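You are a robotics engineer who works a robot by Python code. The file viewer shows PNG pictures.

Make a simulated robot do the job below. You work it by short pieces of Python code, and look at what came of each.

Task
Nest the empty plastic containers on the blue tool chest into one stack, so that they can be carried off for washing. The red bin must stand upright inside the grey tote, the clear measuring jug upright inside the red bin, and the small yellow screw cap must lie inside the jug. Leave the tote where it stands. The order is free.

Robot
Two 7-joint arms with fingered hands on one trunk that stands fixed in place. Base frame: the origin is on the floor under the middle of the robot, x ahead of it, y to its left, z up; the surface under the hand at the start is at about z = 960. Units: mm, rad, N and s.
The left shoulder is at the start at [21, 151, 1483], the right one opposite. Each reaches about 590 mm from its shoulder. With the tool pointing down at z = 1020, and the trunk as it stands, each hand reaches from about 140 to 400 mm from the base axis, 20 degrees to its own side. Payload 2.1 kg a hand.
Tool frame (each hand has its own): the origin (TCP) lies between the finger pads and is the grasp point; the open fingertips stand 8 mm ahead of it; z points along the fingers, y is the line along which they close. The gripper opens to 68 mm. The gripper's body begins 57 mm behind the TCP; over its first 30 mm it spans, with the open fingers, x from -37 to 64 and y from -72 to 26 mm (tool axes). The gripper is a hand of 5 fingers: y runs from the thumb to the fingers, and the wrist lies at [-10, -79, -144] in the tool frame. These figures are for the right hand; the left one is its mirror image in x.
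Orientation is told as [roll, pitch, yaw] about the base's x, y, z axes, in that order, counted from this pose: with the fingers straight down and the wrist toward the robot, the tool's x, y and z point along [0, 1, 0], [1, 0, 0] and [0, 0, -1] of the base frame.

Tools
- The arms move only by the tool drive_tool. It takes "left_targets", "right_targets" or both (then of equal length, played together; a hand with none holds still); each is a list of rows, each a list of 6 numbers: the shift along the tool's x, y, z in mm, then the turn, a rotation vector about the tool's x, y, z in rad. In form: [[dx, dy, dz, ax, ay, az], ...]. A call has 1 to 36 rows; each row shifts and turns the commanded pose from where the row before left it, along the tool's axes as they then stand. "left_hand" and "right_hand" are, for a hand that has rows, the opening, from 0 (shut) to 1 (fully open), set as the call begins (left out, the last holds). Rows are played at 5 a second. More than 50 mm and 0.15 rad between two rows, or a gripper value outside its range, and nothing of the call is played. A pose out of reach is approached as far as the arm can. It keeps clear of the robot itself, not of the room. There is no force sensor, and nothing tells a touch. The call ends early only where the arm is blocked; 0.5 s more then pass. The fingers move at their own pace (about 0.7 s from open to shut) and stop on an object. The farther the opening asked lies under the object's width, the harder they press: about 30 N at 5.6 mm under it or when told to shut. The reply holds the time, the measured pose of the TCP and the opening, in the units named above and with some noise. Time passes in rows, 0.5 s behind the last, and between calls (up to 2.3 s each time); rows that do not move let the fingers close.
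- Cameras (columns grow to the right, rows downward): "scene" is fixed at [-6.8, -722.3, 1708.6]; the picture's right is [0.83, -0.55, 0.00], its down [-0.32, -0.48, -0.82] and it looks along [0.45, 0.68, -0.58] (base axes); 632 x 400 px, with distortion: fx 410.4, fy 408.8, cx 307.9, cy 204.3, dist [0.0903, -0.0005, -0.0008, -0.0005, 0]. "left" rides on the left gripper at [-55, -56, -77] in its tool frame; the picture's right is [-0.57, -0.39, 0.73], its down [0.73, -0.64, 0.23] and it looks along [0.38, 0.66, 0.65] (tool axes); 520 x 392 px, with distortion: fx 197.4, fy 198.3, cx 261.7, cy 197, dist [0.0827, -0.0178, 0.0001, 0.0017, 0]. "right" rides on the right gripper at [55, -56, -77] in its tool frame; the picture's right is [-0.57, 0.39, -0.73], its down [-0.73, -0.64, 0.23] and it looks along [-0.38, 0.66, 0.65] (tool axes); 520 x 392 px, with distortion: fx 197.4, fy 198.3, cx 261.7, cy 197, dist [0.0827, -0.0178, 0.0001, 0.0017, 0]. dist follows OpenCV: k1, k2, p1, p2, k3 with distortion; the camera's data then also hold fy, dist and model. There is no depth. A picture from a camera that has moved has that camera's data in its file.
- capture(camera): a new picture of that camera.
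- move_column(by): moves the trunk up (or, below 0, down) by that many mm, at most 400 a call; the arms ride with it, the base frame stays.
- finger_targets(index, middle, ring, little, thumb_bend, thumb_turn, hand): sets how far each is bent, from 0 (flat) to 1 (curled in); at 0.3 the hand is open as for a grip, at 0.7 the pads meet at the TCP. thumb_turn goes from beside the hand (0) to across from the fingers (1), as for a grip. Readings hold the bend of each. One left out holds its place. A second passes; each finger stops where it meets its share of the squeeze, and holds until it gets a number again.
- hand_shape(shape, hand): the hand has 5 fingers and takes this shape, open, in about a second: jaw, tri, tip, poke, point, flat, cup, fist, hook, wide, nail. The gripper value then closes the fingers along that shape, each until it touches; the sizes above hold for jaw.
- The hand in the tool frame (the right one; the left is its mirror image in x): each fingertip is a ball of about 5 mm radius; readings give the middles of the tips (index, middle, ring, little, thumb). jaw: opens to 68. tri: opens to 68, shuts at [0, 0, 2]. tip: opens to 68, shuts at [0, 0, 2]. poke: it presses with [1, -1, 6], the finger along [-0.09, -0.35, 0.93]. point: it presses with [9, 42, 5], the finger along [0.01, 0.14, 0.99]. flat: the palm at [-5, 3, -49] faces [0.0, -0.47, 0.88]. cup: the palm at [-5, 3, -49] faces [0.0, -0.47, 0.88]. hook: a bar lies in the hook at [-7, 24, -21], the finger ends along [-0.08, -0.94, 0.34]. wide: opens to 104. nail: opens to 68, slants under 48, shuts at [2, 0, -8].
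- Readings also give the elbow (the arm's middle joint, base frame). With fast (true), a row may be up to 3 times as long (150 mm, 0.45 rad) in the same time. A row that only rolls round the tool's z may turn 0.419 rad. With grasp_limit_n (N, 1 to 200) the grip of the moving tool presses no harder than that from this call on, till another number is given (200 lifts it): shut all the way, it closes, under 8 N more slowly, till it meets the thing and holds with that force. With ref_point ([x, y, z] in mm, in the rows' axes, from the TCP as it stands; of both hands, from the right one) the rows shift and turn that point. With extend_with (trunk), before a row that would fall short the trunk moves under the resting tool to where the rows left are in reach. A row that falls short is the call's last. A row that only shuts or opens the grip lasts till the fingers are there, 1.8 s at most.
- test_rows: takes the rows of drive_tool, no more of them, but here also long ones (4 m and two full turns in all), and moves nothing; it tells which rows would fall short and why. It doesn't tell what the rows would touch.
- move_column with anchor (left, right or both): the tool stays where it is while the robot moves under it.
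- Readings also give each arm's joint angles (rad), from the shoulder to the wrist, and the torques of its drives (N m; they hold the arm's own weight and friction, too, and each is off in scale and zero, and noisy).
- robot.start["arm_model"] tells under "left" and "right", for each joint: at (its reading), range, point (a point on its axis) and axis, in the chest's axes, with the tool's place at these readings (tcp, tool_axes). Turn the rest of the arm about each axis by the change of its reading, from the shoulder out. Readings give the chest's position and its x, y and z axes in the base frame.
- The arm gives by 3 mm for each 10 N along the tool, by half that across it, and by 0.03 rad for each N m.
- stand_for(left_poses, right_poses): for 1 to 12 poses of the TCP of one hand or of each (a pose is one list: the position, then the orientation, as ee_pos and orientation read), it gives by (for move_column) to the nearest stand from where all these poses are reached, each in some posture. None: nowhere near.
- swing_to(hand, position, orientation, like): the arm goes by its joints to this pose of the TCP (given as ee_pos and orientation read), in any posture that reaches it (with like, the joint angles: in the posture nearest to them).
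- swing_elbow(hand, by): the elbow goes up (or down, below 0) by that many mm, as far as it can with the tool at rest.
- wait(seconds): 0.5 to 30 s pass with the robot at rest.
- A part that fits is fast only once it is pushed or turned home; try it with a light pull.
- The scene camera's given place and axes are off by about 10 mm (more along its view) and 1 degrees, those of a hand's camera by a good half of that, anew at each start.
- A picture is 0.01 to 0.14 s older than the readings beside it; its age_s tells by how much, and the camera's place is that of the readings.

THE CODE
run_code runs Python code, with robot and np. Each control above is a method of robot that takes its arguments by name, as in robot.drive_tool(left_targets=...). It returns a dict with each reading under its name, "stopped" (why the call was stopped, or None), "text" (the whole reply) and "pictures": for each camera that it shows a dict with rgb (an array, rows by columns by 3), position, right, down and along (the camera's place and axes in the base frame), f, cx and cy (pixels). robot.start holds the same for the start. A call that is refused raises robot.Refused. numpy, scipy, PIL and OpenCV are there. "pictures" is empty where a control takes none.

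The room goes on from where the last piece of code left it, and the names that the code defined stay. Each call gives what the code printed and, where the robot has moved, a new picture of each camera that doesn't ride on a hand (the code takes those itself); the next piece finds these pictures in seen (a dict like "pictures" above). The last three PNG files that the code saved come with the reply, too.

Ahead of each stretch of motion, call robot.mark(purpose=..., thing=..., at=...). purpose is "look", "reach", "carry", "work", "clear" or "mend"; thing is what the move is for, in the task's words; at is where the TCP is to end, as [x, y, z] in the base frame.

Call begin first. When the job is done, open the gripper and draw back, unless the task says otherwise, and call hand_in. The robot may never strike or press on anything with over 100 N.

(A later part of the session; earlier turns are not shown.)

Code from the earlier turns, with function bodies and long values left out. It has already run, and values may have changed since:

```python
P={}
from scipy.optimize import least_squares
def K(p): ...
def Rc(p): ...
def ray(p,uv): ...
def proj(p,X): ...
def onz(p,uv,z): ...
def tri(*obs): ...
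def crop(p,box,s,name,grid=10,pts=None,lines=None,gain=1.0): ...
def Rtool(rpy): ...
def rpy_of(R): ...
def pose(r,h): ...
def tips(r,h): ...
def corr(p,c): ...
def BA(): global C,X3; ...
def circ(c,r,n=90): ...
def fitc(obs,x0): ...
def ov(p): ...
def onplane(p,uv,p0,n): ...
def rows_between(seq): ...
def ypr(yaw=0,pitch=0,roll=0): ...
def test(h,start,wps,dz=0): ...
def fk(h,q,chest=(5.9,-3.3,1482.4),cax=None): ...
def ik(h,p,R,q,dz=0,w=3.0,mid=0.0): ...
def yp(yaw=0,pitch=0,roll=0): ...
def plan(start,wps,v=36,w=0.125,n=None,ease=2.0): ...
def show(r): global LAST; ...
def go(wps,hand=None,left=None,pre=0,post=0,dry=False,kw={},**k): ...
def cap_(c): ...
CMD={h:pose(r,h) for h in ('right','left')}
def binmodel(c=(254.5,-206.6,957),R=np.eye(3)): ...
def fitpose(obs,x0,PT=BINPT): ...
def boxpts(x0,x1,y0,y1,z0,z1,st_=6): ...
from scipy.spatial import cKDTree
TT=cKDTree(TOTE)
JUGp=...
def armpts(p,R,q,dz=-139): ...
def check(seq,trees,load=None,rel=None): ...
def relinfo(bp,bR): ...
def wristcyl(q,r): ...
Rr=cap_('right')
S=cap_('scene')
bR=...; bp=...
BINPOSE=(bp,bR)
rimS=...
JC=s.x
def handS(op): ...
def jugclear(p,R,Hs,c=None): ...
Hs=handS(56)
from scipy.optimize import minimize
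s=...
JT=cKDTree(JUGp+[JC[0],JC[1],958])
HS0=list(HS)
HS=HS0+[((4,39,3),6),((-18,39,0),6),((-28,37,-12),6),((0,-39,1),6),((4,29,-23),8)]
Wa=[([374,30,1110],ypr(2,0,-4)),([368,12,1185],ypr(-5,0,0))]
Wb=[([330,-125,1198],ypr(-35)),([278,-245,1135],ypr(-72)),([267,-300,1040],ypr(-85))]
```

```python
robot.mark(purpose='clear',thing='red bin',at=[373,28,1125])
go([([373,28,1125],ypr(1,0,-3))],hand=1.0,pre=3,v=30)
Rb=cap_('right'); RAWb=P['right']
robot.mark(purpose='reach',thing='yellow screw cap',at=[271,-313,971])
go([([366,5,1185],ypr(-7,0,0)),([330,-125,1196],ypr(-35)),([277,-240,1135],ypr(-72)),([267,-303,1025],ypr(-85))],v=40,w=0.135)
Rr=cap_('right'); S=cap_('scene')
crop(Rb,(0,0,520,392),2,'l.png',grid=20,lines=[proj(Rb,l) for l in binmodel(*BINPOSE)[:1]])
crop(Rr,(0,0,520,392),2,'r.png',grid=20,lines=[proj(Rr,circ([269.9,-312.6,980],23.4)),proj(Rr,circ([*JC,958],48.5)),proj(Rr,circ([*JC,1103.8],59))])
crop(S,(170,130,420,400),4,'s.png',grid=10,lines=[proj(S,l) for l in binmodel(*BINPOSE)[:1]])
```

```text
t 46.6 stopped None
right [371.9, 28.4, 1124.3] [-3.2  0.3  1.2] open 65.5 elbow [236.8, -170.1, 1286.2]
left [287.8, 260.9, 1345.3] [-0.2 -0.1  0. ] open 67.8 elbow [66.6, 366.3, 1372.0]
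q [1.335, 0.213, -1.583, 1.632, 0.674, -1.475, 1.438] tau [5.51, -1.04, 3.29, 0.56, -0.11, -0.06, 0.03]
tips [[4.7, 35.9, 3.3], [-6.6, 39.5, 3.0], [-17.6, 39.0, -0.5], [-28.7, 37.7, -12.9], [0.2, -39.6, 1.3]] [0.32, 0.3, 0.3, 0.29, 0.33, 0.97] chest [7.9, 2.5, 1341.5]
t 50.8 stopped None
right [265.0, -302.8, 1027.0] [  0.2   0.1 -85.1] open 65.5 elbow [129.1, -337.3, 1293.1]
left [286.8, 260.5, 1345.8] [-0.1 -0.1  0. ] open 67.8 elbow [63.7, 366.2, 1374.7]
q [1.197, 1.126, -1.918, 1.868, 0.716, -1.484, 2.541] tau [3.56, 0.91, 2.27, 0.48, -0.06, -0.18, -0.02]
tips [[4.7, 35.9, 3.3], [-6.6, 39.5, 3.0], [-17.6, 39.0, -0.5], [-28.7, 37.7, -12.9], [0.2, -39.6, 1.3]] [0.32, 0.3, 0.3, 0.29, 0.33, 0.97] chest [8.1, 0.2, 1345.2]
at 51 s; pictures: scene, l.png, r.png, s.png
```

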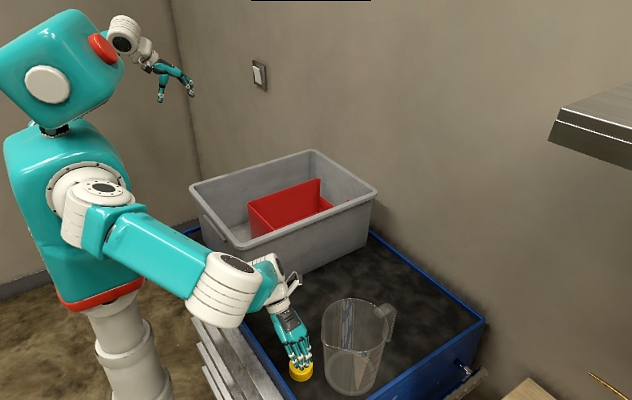

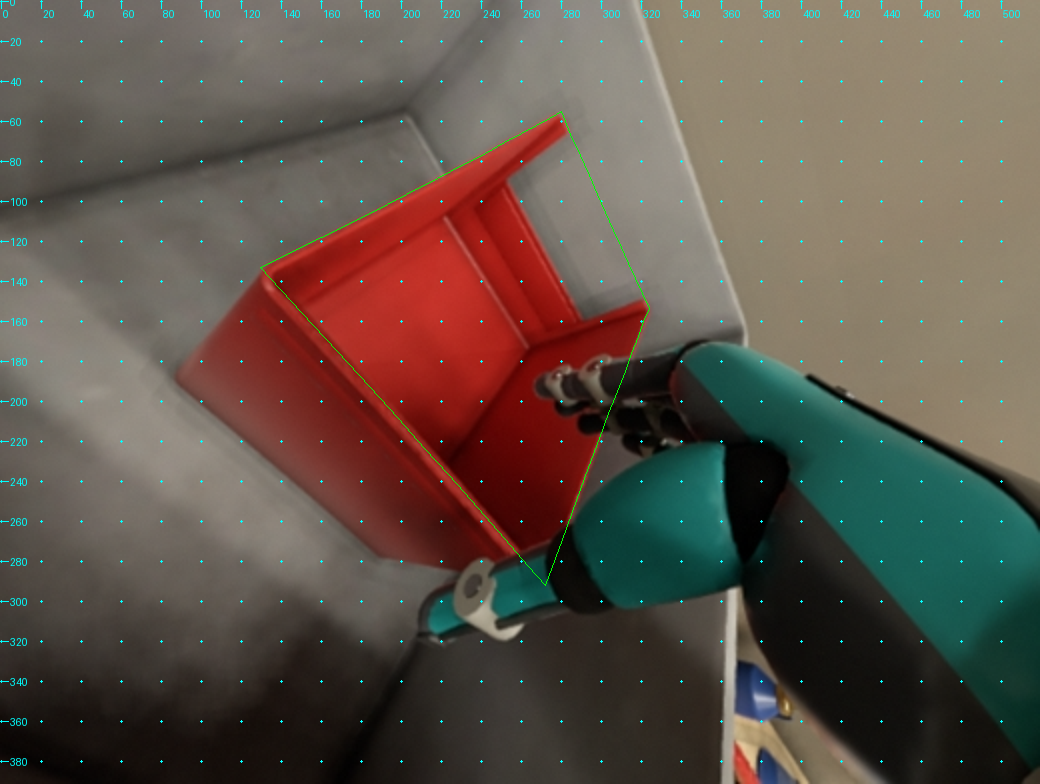

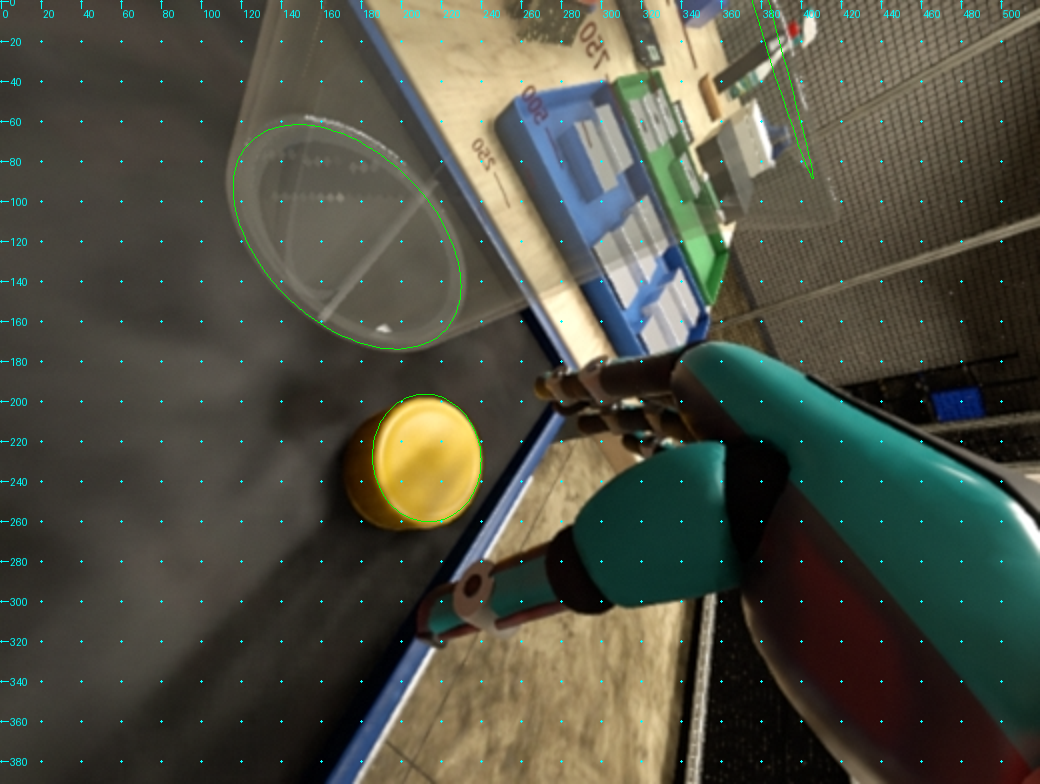

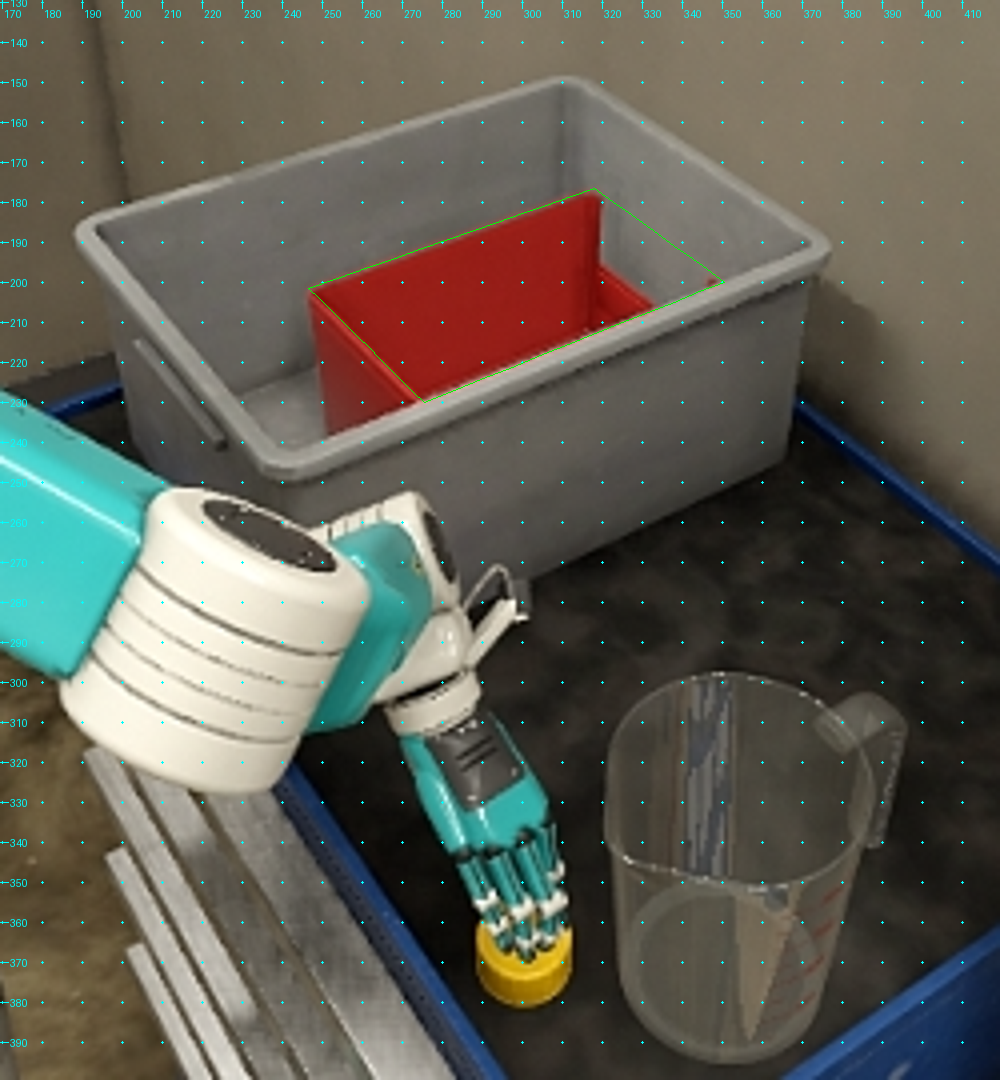

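```python
def off(): return CMD['right'][0]-np.array(LAST['right_ee_pos'])
o=off(); print(o)
go([(np.array([270,-311.5,998])+o,ypr(-85)),(np.array([270.3,-311.8,970.5])+o,ypr(-85))],v=22,kw=dict(grasp_limit_n=10))
r=robot.finger_targets(index=0.5,middle=0.5,ring=0.41,little=0.43,thumb_bend=0.5,thumb_turn=1.0,hand='right'); show(r)
Rr=cap_('right'); S=cap_('scene')
crop(Rr,(0,0,520,392),2,'r.png',grid=20,lines=[proj(Rr,circ([269.9,-312.6,980],23.4))])
crop(S,(240,270,410,400),6,'s.png',grid=10)
```

```text
[ 2.  -0.2 -2. ]
t 52.1 stopped None
right [273.0, -309.1, 969.7] [  0.1   0.1 -85.1] open 65.5 elbow [138.8, -314.2, 1264.5]
left [286.8, 260.6, 1345.7] [-0.1 -0.1  0. ] open 67.8 elbow [63.7, 366.2, 1374.7]
q [1.04, 0.967, -1.923, 1.56, 0.672, -1.293, 2.562] tau [3.29, 1.78, 1.64, 0.29, -0.16, -0.14, 0.03]
tips [[4.7, 35.9, 3.3], [-6.6, 39.5, 3.0], [-17.6, 39.0, -0.5], [-28.7, 37.7, -12.9], [0.2, -39.6, 1.3]] [0.32, 0.3, 0.3, 0.29, 0.33, 0.97] chest [8.4, 0.3, 1345.2]
t 53.4 stopped None
right [272.9, -309.2, 969.9] [  0.2   0.1 -85.1] open 44.4 elbow [138.8, -314.2, 1264.5]
left [286.8, 260.6, 1345.7] [-0.1 -0.1  0. ] open 67.8 elbow [63.7, 366.2, 1374.7]
q [1.04, 0.969, -1.923, 1.56, 0.672, -1.293, 2.562] tau [3.45, 1.87, 1.79, 0.17, -0.1, -0.14, -0.01]
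tips [[5.1, 34.8, 3.4], [-8.3, 28.1, 4.0], [-17.1, 29.6, 0.2], [-28.2, 30.0, -9.0], [-0.2, -25.0, 1.2]] [0.33, 0.42, 0.4, 0.42, 0.5, 0.99] chest [8.3, 0.3, 1345.2]
at 53 s; pictures: scene, r.png, s.png
```

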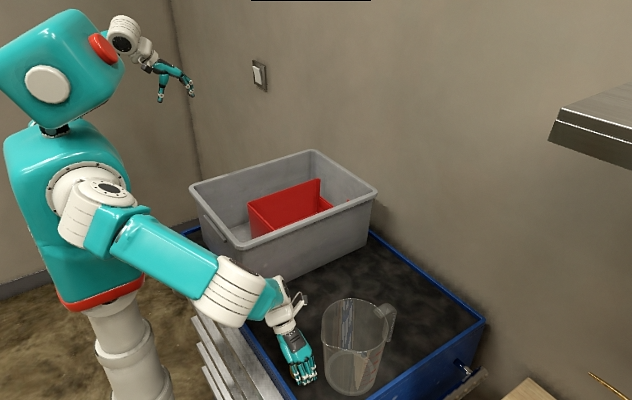

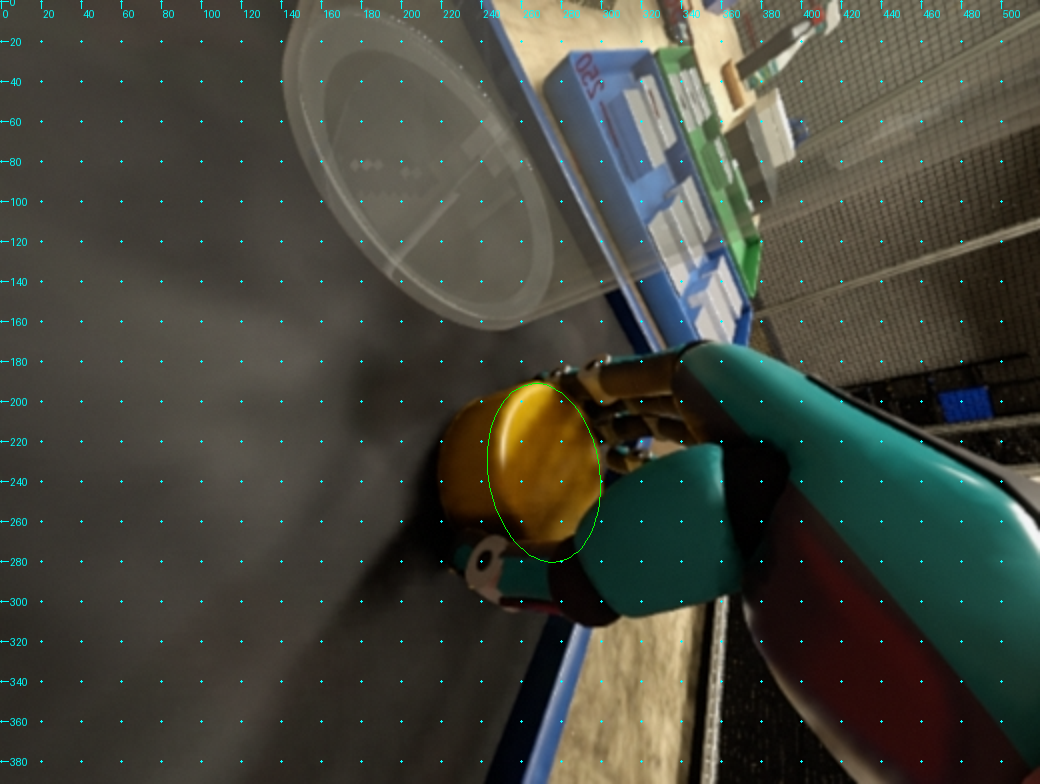

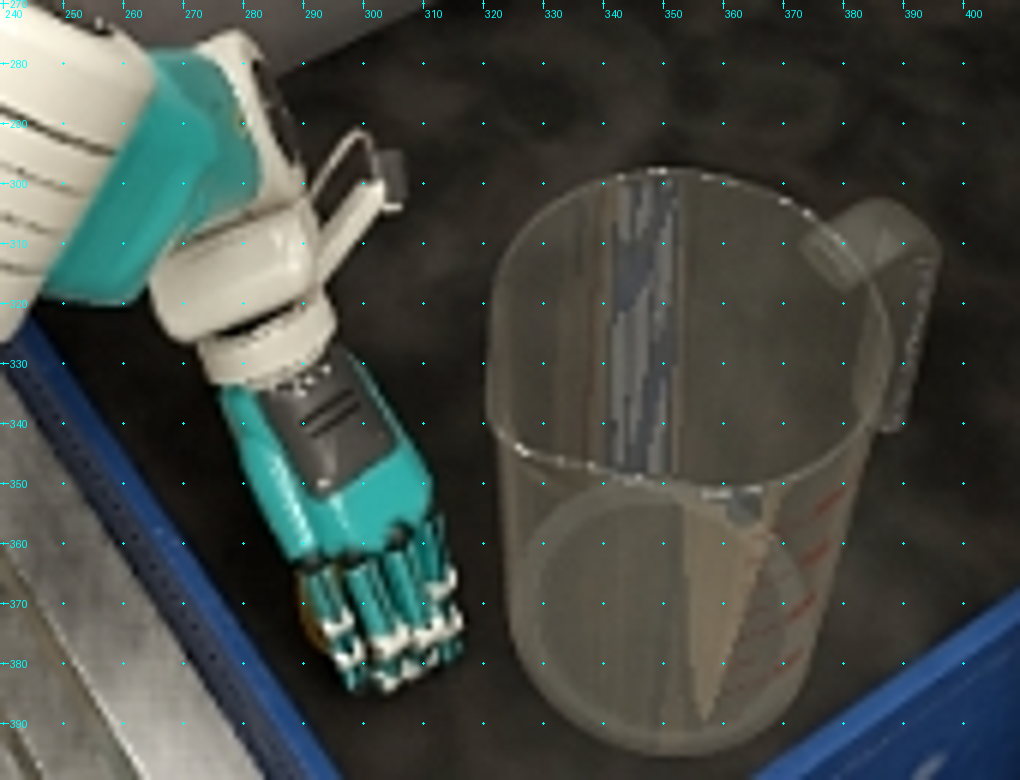

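```python
r=robot.finger_targets(index=0.5,hand='right'); show(r)
Rr=cap_('right'); crop(Rr,(200,150,380,330),5,'r.png',grid=20,gain=1.6)
```

```text
t 54.4 stopped None
right [272.9, -309.2, 969.9] [  0.2   0.1 -85.1] open 45.1 elbow [138.8, -314.2, 1264.5]
left [286.8, 260.6, 1345.7] [-0.1 -0.1  0. ] open 67.8 elbow [63.7, 366.2, 1374.7]
q [1.04, 0.969, -1.923, 1.56, 0.672, -1.293, 2.562] tau [3.38, 1.87, 1.85, 0.15, -0.1, -0.14, -0.02]
tips [[5.1, 34.8, 3.4], [-7.9, 27.1, 3.1], [-18.0, 28.9, 0.1], [-28.2, 30.0, -9.0], [-1.4, -25.4, 2.0]] [0.33, 0.43, 0.41, 0.42, 0.44, 1.0] chest [8.3, 0.3, 1345.2]
at 54 s; pictures: scene, r.png
```

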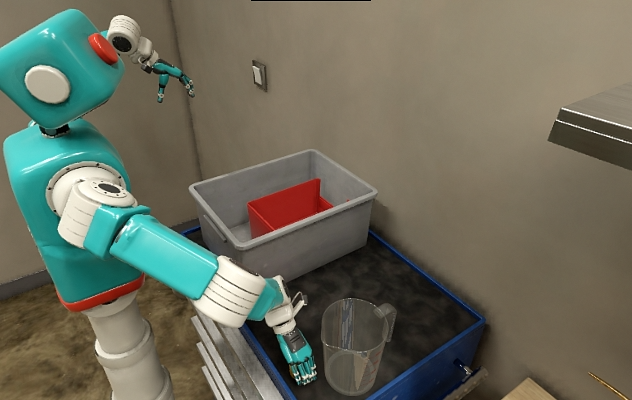

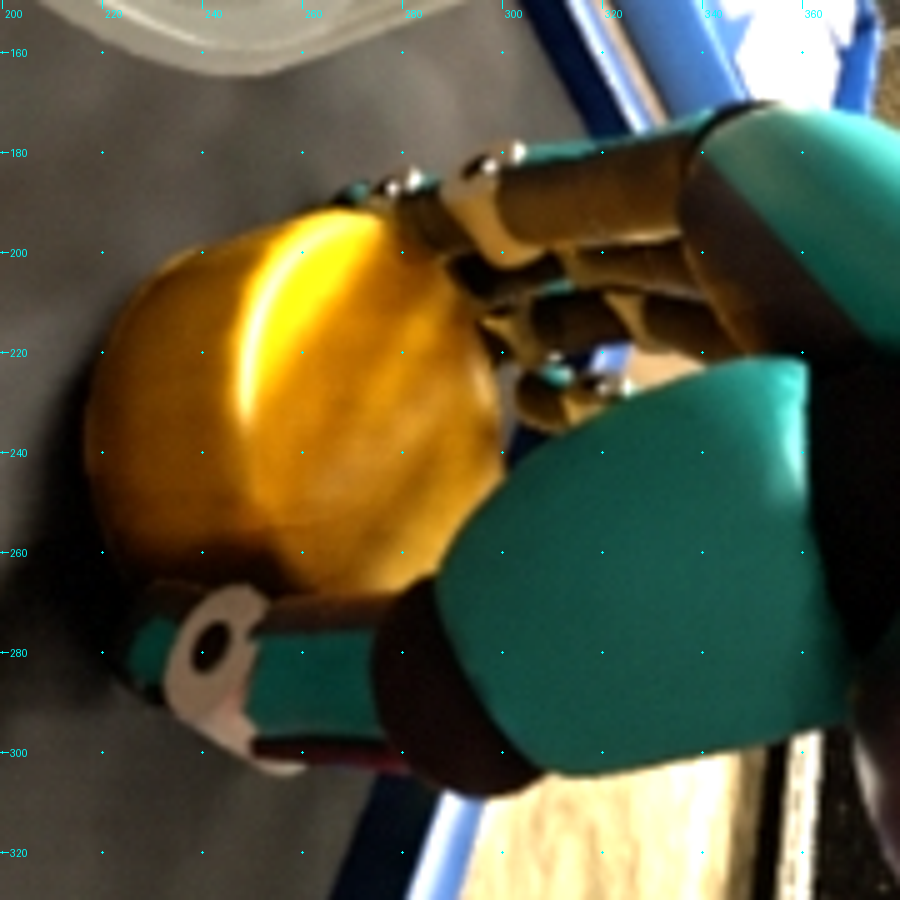

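```python
HS=HS0+[((5,35,3),6),((-18,30,0),6),((-28,30,-9),6),((0,-26,1),6),((4,29,-23),8),((-4,2,2),26)]
W=[([268,-302,1030],ypr(-85)),([270,-296,1105],ypr(-78,2)),([305,-325,1150],ypr(-62,7)),([356,-358,1135],ypr(-48,10))]
check(plan(CMD['right'],W,v=32),{'jug':JT})
robot.mark(purpose='carry',thing='yellow screw cap',at=[358,-357,1032])
go(W,v=32)
Rr=cap_('right'); S=cap_('scene')
crop(Rr,(0,0,520,392),2,'r.png',grid=20,lines=[proj(Rr,circ([*JC,958],48.5)),proj(Rr,circ([*JC,1103.8],59))])
crop(S,(240,220,420,400),6,'s.png',grid=10,pts=proj(S,tips(LAST,'right')))
```

```text
0 [ 272. -312.  968.] | jug: hand 16 arm 64  elbow [ 143. -315. 1261.] err 0
1 [ 271. -310.  976.] | jug: hand 17 arm 66  elbow [ 141. -318. 1265.] err 0
2 [ 269. -306.  999.] | jug: hand 19 arm 76  elbow [ 136. -327. 1277.] err 0
3 [ 268. -302. 1030.] | jug: hand 20 arm 93  elbow [ 129. -336. 1291.] err 0
4 [ 268. -299. 1061.] | jug: hand 18 arm 114  elbow [ 120. -344. 1304.] err 0
5 [ 269. -296. 1092.] | jug: hand 15 arm 137  elbow [ 109. -351. 1317.] err 0
6 [ 275. -300. 1122.] | jug: hand 11 arm 158  elbow [  96. -358. 1328.] err 0
7 [ 290. -313. 1143.] | jug: hand 17 arm 167  elbow [  87. -361. 1335.] err 0
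8 [ 308. -327. 1150.] | jug: hand 18 arm 166  elbow [  87. -361. 1337.] err 0
9 [ 331. -343. 1146.] | jug: hand 24 arm 157  elbow [  98. -358. 1336.] err 0
10 [ 350. -354. 1139.] | jug: hand 32 arm 148  elbow [ 111. -352. 1333.] err 0
11 [ 356. -358. 1135.] | jug: hand 26 arm 144  elbow [ 116. -350. 1332.] err 0
t 57.0 stopped None
right [355.0, -356.9, 1136.4] [  0.1  10.1 -47.8] open 45.7 elbow [110.5, -351.9, 1335.0]
left [286.7, 260.0, 1345.9] [-0.1 -0.1  0. ] open 67.8 elbow [67.5, 368.8, 1373.7]
q [1.524, 1.274, -1.7, 1.539, 1.105, -1.19, 1.236] tau [3.86, 0.65, 2.95, 0.01, -0.18, -0.05, 0.01]
tips [[4.6, 35.6, 2.5], [-7.9, 27.1, 3.1], [-18.0, 28.9, 0.1], [-28.2, 30.0, -9.0], [-1.9, -24.9, 2.4]] [0.33, 0.43, 0.41, 0.42, 0.44, 1.0] chest [7.8, 0.1, 1340.2]
at 57 s; pictures: scene, r.png, s.png
```

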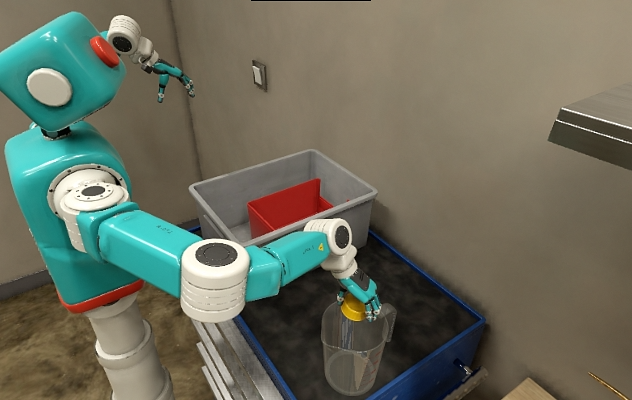

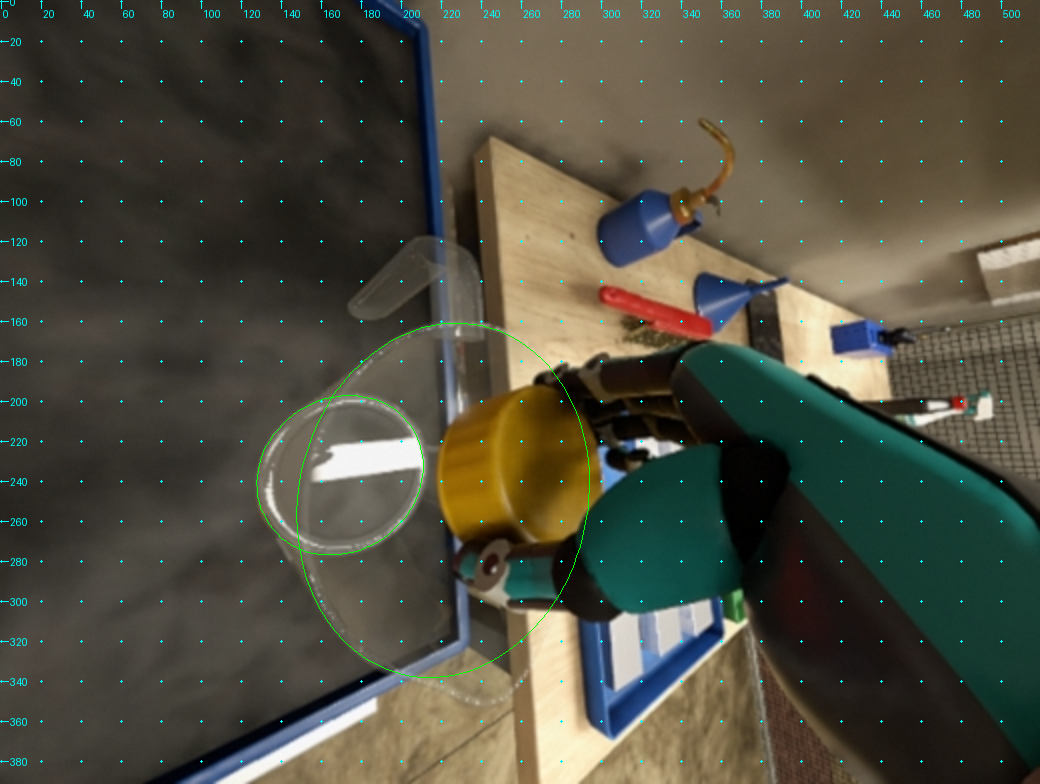

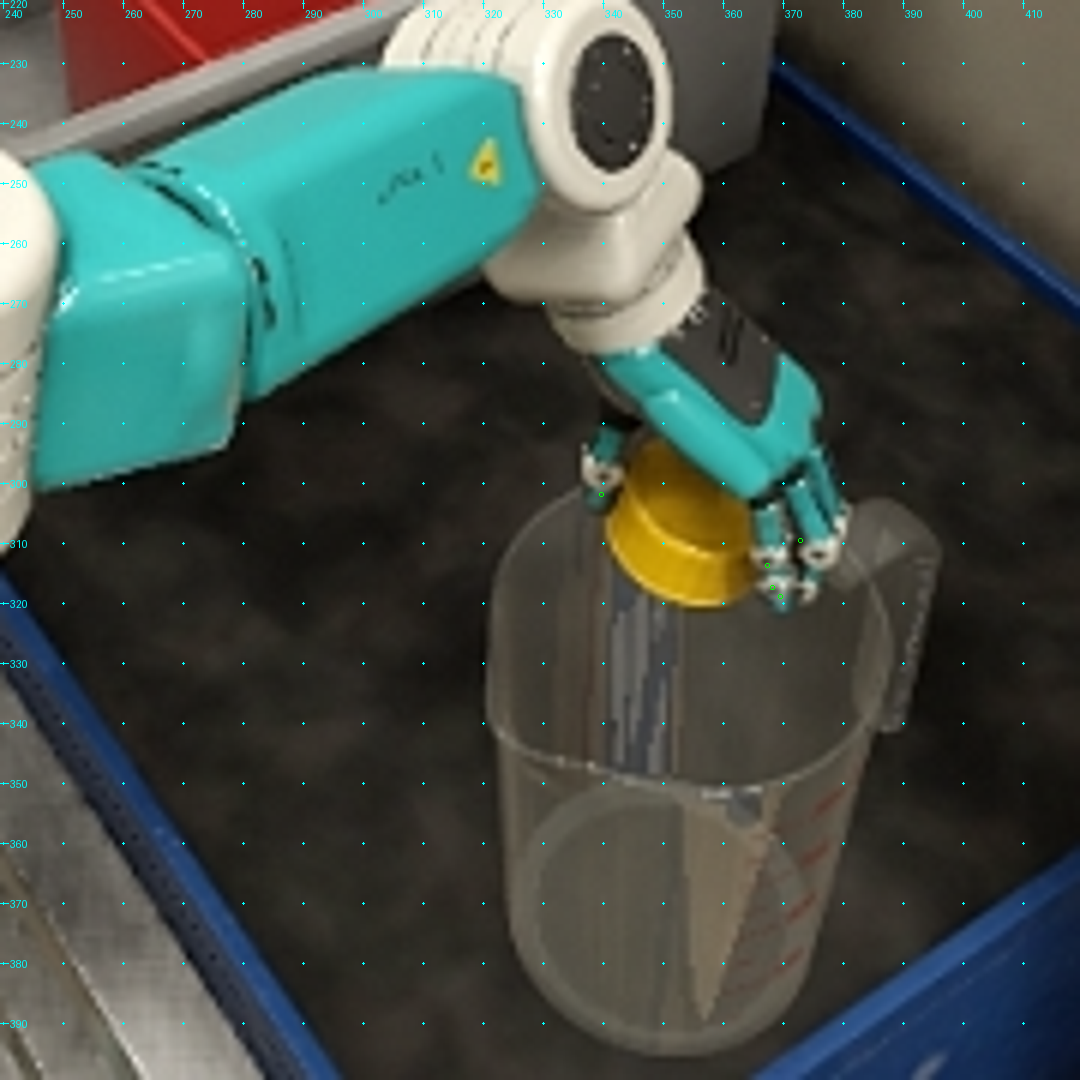

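```python
Hs=np.vstack([handS(55),[[4.6,36,2.5,5.5],[4.6,32.5,-7,7],[4.6,28,-23,7.5]]])
for yaw,pit,rol in [(-48,10,0),(-48,10,5),(-48,6,3),(-48,14,3)]:
    R=ypr(yaw,pit,rol); best=None
    for z in range(1070,990,-2):
        f=lambda x:-min(jugclear(np.r_[JC+x,zz],R,Hs).min() for zz in (z,z+15,z+30))
        s=minimize(f,[0.,0.],method='Nelder-Mead',options=dict(initial_simplex=[[0,0],[6,0],[0,6]]))
        if -s.fun<6: break
        best=(z,JC+s.x,-s.fun)
    print(pit,rol,best)
go([([357,-357,1032],ypr(-48,10,2))],v=24,dry=True)
```

```text
10 0 (1028, array([ 358.5, -356.5]), np.float64(7.0877852970215045))
10 5 (1026, array([ 359. , -355.9]), np.float64(6.513064422193576))
6 3 (1030, array([ 357.5, -361.9]), np.float64(6.037279014110027))
14 3 (1024, array([ 359.9, -355.2]), np.float64(6.129715180691338))
7 rows; every row is in reach
right fingertips at the last pose, as now bent (base frame): [[384.0, -379.0, 1023.0], [368.0, -381.0, 1023.0], [362.0, -389.0, 1026.0], [356.0, -398.0, 1034.0], [338.0, -339.0, 1034.0]]
at 57 s; pictures: scene
```

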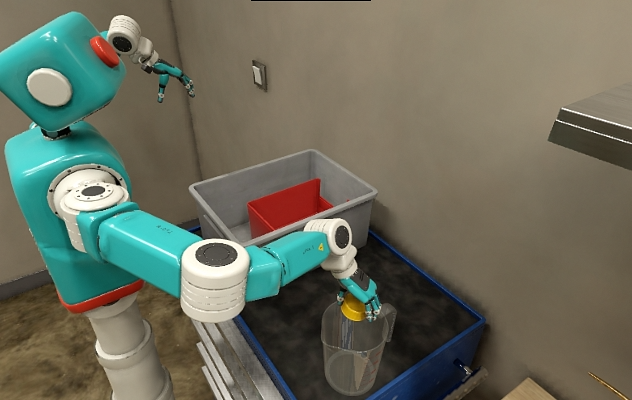

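```python
go([([358.5,-357,1028],ypr(-48,10,2))],v=24)
robot.mark(purpose='clear',thing='yellow screw cap',at=[358,-357,1029])
r=robot.drive_tool(right_targets=[[0.]*6],right_hand=0.8); show(r)
Rr=cap_('right'); S=cap_('scene')
crop(Rr,(0,0,520,392),2,'r.png',grid=20,lines=[proj(Rr,circ([*JC,958],48.5))])
crop(S,(280,260,420,400),7,'s.png',grid=10,lines=[proj(S,circ([*JC,1103.8],59))],gain=1.3)
```

```text
t 58.8 stopped None
right [356.6, -355.9, 1028.2] [  1.9  10.1 -48.1] open 45.7 elbow [135.3, -333.3, 1294.7]
left [286.7, 260.1, 1345.9] [-0.1 -0.1  0. ] open 67.8 elbow [66.1, 365.8, 1374.7]
q [1.232, 1.089, -1.813, 1.255, 1.03, -0.784, 1.393] tau [3.91, 2.01, 2.17, -0.07, -0.12, -0.06, 0.01]
tips [[4.6, 35.6, 2.5], [-7.9, 27.1, 3.1], [-18.0, 28.9, 0.1], [-28.2, 30.0, -9.0], [-3.3, -24.7, 2.8]] [0.33, 0.43, 0.41, 0.42, 0.44, 1.0] chest [7.5, -0.5, 1343.3]
t 60.0 stopped None
right [356.6, -355.9, 1028.4] [  1.9  10.1 -48.1] open 55.4 elbow [135.3, -333.3, 1294.7]
left [286.8, 260.1, 1345.8] [-0.1 -0.1  0. ] open 67.8 elbow [66.1, 365.8, 1374.7]
q [1.232, 1.089, -1.813, 1.255, 1.03, -0.785, 1.393] tau [3.86, 1.52, 2.35, -0.16, -0.08, -0.01, -0.01]
tips [[3.5, 31.7, 3.0], [-7.2, 31.5, 2.8], [-17.9, 31.8, 0.8], [-29.7, 32.1, -9.8], [-1.3, -30.4, 2.0]] [0.38, 0.38, 0.38, 0.38, 0.38, 0.99] chest [7.4, -0.5, 1343.3]
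at 60 s; pictures: scene, r.png, s.png
```

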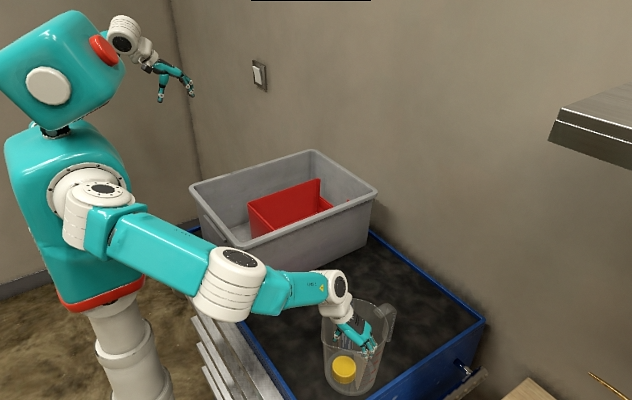

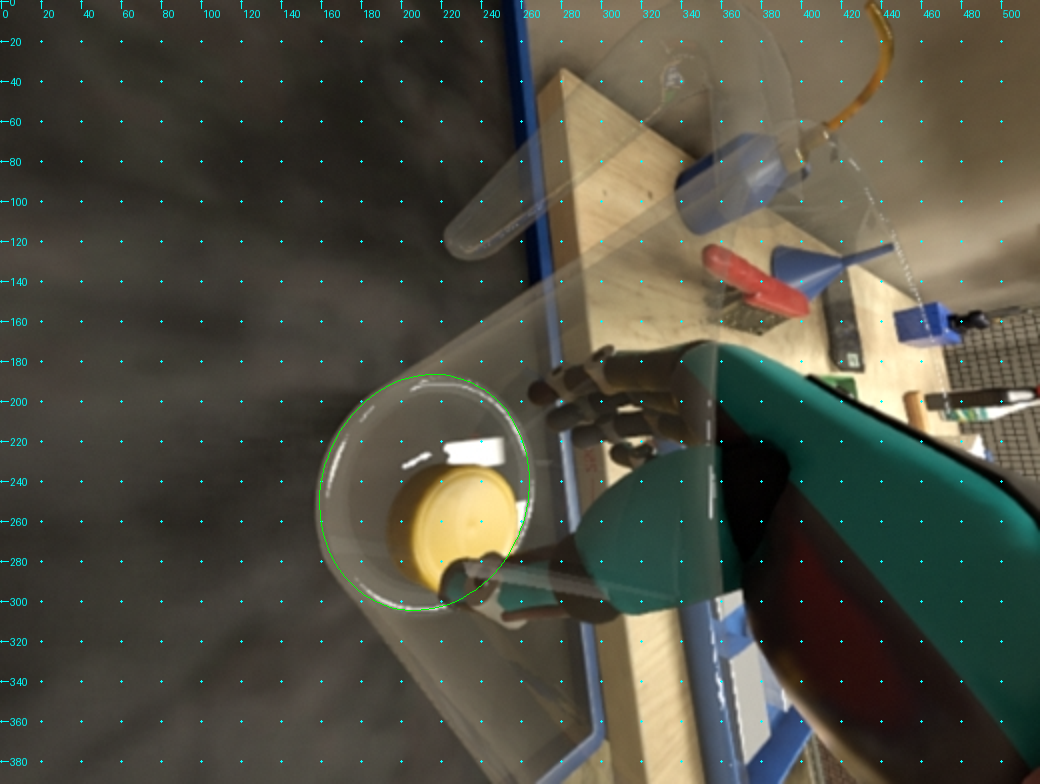

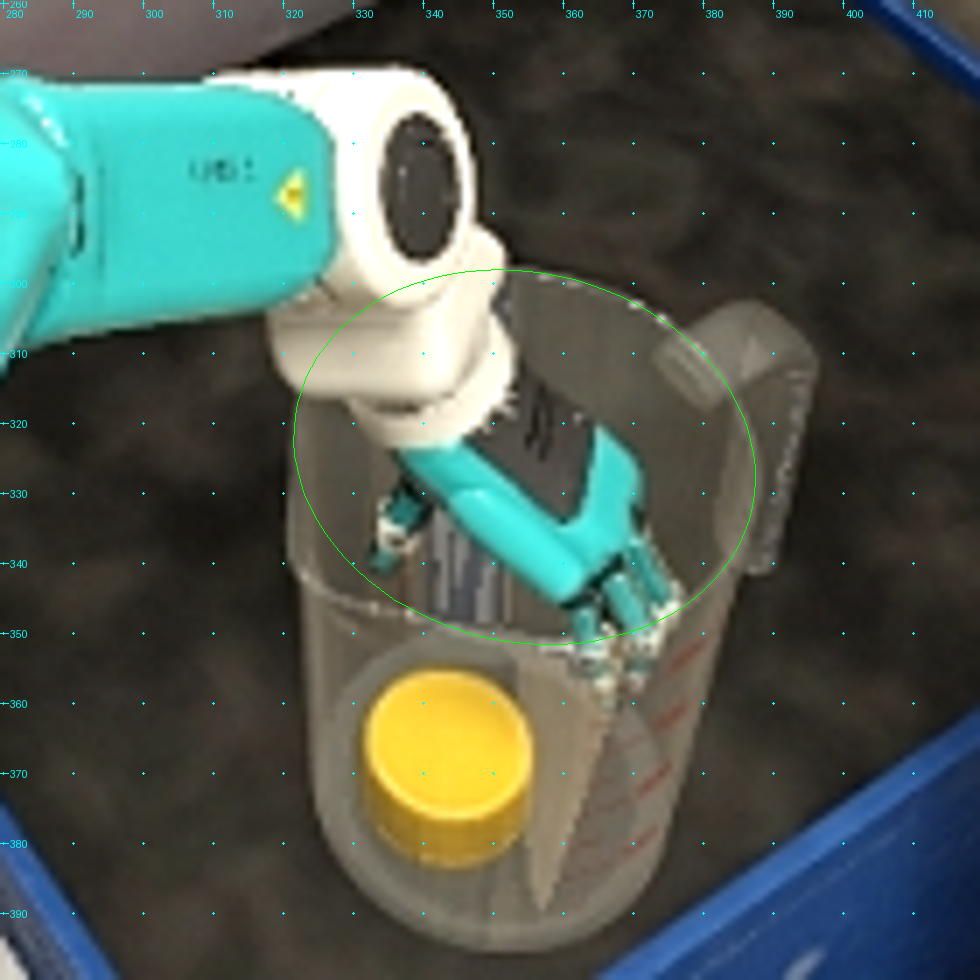

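```python
gy=-46
u=np.array([np.cos(np.radians(gy)),np.sin(np.radians(gy))]); tx=np.array([-u[1],u[0]])
G=np.r_[JC-58.5*u+1.0*tx,1071]; RG=ypr(gy,-11,-3); print(G)
up=-RG[:,2]
Wout=[([358,-356.5,1100],ypr(-48,9,2)),([340,-345,1132],ypr(-47,0,0)),([G[0]-3,G[1]+3,1122],RG)]
Hs=handS(55)
for p,R in plan(CMD['right'],Wout+[(G,RG)],v=26): print(p.round(),jugclear(p,R,Hs).min().round(1),jugclear(p,R,handS(41)).min().round(1))
for py in (-20,-28,-35):
    u2=np.array([np.cos(np.radians(py)),np.sin(np.radians(py))]); T=np.array([468,33])-60*u2
    print(py,T,test('right',CMD['right'],Wout+[(G,RG),([G[0],G[1],1200],ypr(gy,-15,-3)),([335,-220,1295],ypr(-40,-15,-3)),([385,-60,1300],ypr(py,-15,-3)),([*T,1280],ypr(py,-15,-3)),([*T,1180],ypr(py,-15,-3)),([*T,1077],ypr(py,-12,-3))]))
```

```text
[ 308.6 -326.7 1071. ]
[ 358. -357. 1028.] 7.5 7.5
[ 358. -357. 1034.] 8.0 11.7
[ 358. -357. 1051.] 9.1 15.2
[ 358. -357. 1075.] 10.6 16.6
[ 358. -357. 1098.] 11.8 17.9
[ 352. -353. 1120.] 15.2 19.1
[ 339. -344. 1132.] 19.2 20.0
[ 320. -333. 1129.] 21.3 17.6
[ 306. -324. 1117.] 23.8 18.5
[ 306. -325. 1094.] 11.1 5.6
[ 308. -326. 1077.] 5.5 2.3
[ 309. -327. 1071.] 3.9 1.8
-20 [411.6  53.5] every row is in reach
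right fingertips at the last pose, as now bent (base frame): [[443.0, 47.0, 1080.0], [439.0, 37.0, 1081.0], [434.0, 27.0, 1084.0], [429.0, 18.0, 1095.0], [383.0, 64.0, 1068.0]]
-28 [415.   61.2] every row is in reach
right fingertips at the last pose, as now bent (base frame): [[445.0, 51.0, 1080.0], [439.0, 41.0, 1081.0], [434.0, 32.0, 1084.0], [427.0, 24.0, 1095.0], [388.0, 75.0, 1068.0]]
-35 [418.9  67.4] right hand would fall short: row 8, 10 (row 8: joint 2 at its end (1 is at the shoulder); short by 5.0 mm and 0.0 rad; the last pose is in reach with the trunk moved by -100.0 mm; with extend_with the robot looks for a place from which the rows are in reach)
right fingertips at the last pose, as now bent (base frame): [[447.0, 53.0, 1080.0], [440.0, 44.0, 1081.0], [434.0, 36.0, 1084.0], [426.0, 29.0, 1095.0], [393.0, 85.0, 1068.0]]
at 60 s; pictures: scene
```

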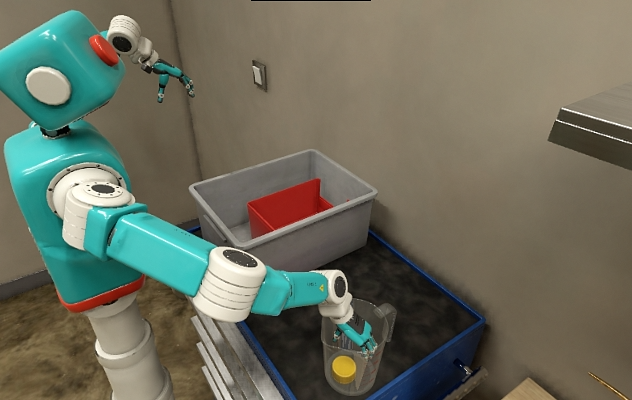

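```python
robot.mark(purpose='clear',thing='yellow screw cap',at=[345,-348,1130])
go([([358,-356.5,1100],ypr(-48,9,2)),([345,-348,1130],ypr(-47,2,0))],v=32)
robot.mark(purpose='reach',thing='clear measuring jug',at=[float(v) for v in G])
go([([G[0]-2,G[1]+2,1120],ypr(gy,-10,-3)),(G,RG)],v=26,kw=dict(grasp_limit_n=20))
Rr=cap_('right'); S=cap_('scene')
crop(Rr,(0,0,520,392),2,'r.png',grid=20,lines=[proj(Rr,circ([*JC,958],48.5)),proj(Rr,circ([*JC,1103.8],59))],gain=1.3)
crop(S,(270,250,420,400),7,'s.png',grid=10,lines=[proj(S,circ([*JC,1103.8],59))],gain=1.3)
```

```text
t 61.7 stopped None
right [344.9, -346.8, 1129.9] [ -0.1   1.8 -46.9] open 56.2 elbow [96.2, -357.3, 1331.6]
left [287.0, 260.1, 1345.8] [-0.1 -0.1  0. ] open 67.8 elbow [68.1, 361.9, 1374.1]
q [1.459, 1.344, -1.71, 1.763, 0.855, -1.18, 1.459] tau [3.34, 0.25, 3.02, -0.26, -0.06, 0.03, -0.05]
tips [[3.5, 31.7, 3.0], [-7.2, 31.5, 2.8], [-17.9, 31.8, 0.8], [-28.9, 32.7, -10.2], [-0.8, -32.0, 2.7]] [0.38, 0.38, 0.38, 0.38, 0.37, 0.99] chest [7.1, -0.5, 1343.3]
t 63.3 stopped None
right [308.1, -324.6, 1070.9] [ -3.  -11.1 -45.9] open 56.2 elbow [97.4, -353.7, 1313.7]
left [286.6, 260.4, 1345.9] [-0.1 -0.1  0. ] open 67.8 elbow [66.8, 365.9, 1374.1]
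q [1.346, 1.309, -1.988, 2.005, 0.312, -1.283, 1.99] tau [2.5, 0.42, 2.1, 0.06, -0.23, -0.07, 0.03]
tips [[3.5, 31.7, 3.0], [-7.2, 31.5, 2.8], [-17.9, 31.8, 0.8], [-28.9, 32.7, -10.2], [-0.8, -32.0, 2.7]] [0.38, 0.38, 0.38, 0.38, 0.37, 0.99] chest [7.4, -0.3, 1340.2]
at 63 s; pictures: scene, r.png, s.png
```

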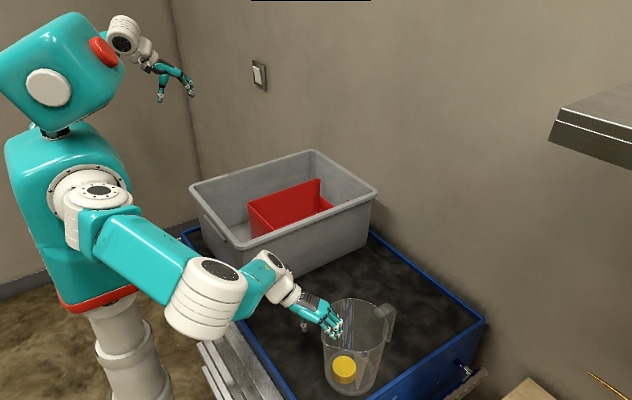

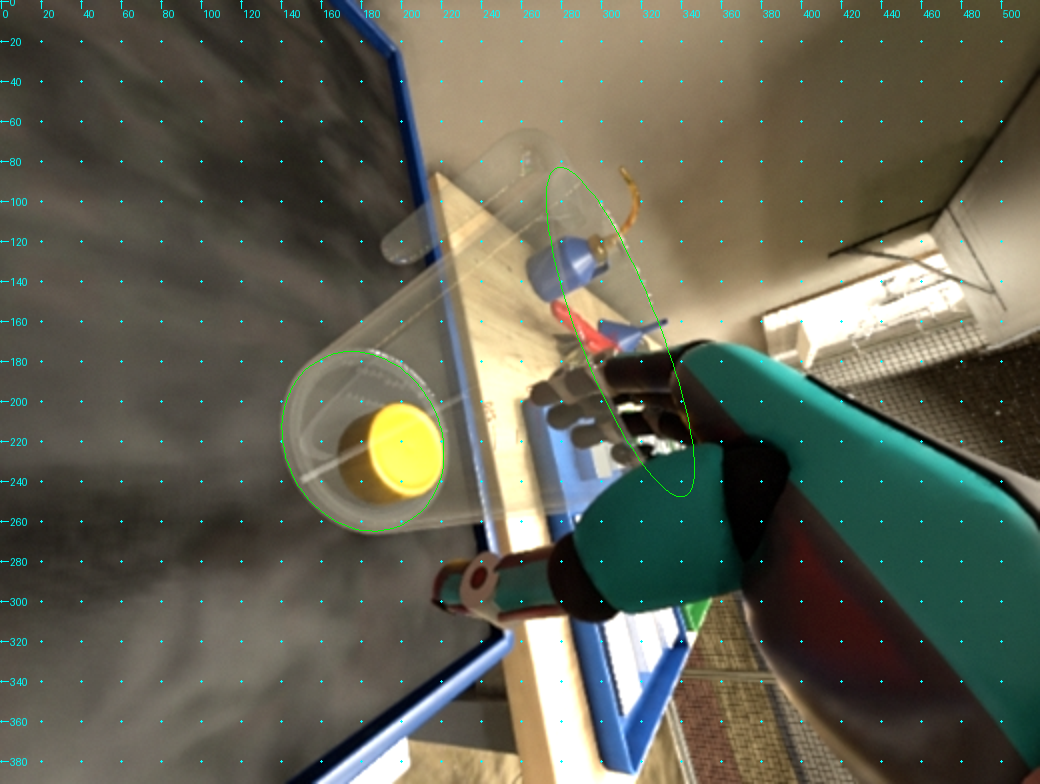

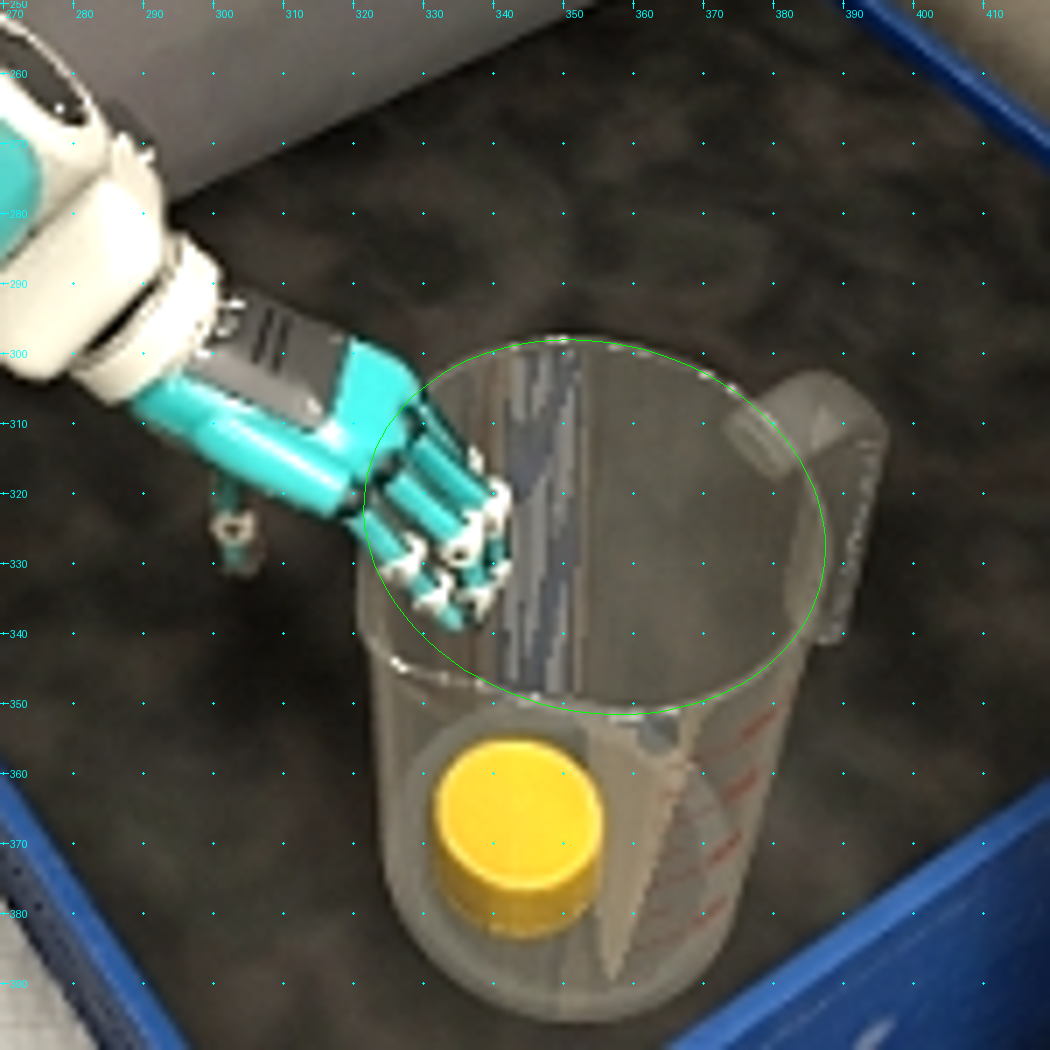

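```python
r=robot.finger_targets(index=0.76,middle=0.66,ring=0.59,little=0.52,thumb_bend=0.78,thumb_turn=1.0,hand='right'); show(r)
Rr=cap_('right'); S=cap_('scene')
crop(Rr,(100,40,420,330),3,'r.png',grid=20,lines=[proj(Rr,circ([*JC,958],48.5)),proj(Rr,circ([*JC,1103.8],59))],gain=1.3)
crop(S,(270,250,420,400),7,'s.png',grid=10,lines=[proj(S,circ([*JC,1103.8],59))],gain=1.3)
```

```text
t 64.6 stopped None
right [307.6, -324.4, 1070.2] [ -2.9 -10.9 -46.1] open 0.3 elbow [97.4, -353.7, 1313.7]
left [286.7, 260.2, 1345.8] [-0.1 -0.1  0. ] open 67.8 elbow [66.8, 365.9, 1374.1]
q [1.346, 1.309, -1.988, 2.004, 0.312, -1.281, 1.99] tau [2.86, 0.63, 2.49, 0.24, -0.2, -0.13, 0.0]
tips [[1.2, 8.0, 0.9], [-8.2, 9.6, 3.2], [-18.0, 14.9, -0.2], [-28.2, 21.4, -8.1], [-0.7, 1.2, -1.2]] [0.68, 0.63, 0.59, 0.52, 0.76, 1.0] chest [7.6, -0.5, 1340.2]
at 65 s; pictures: scene, r.png, s.png
```

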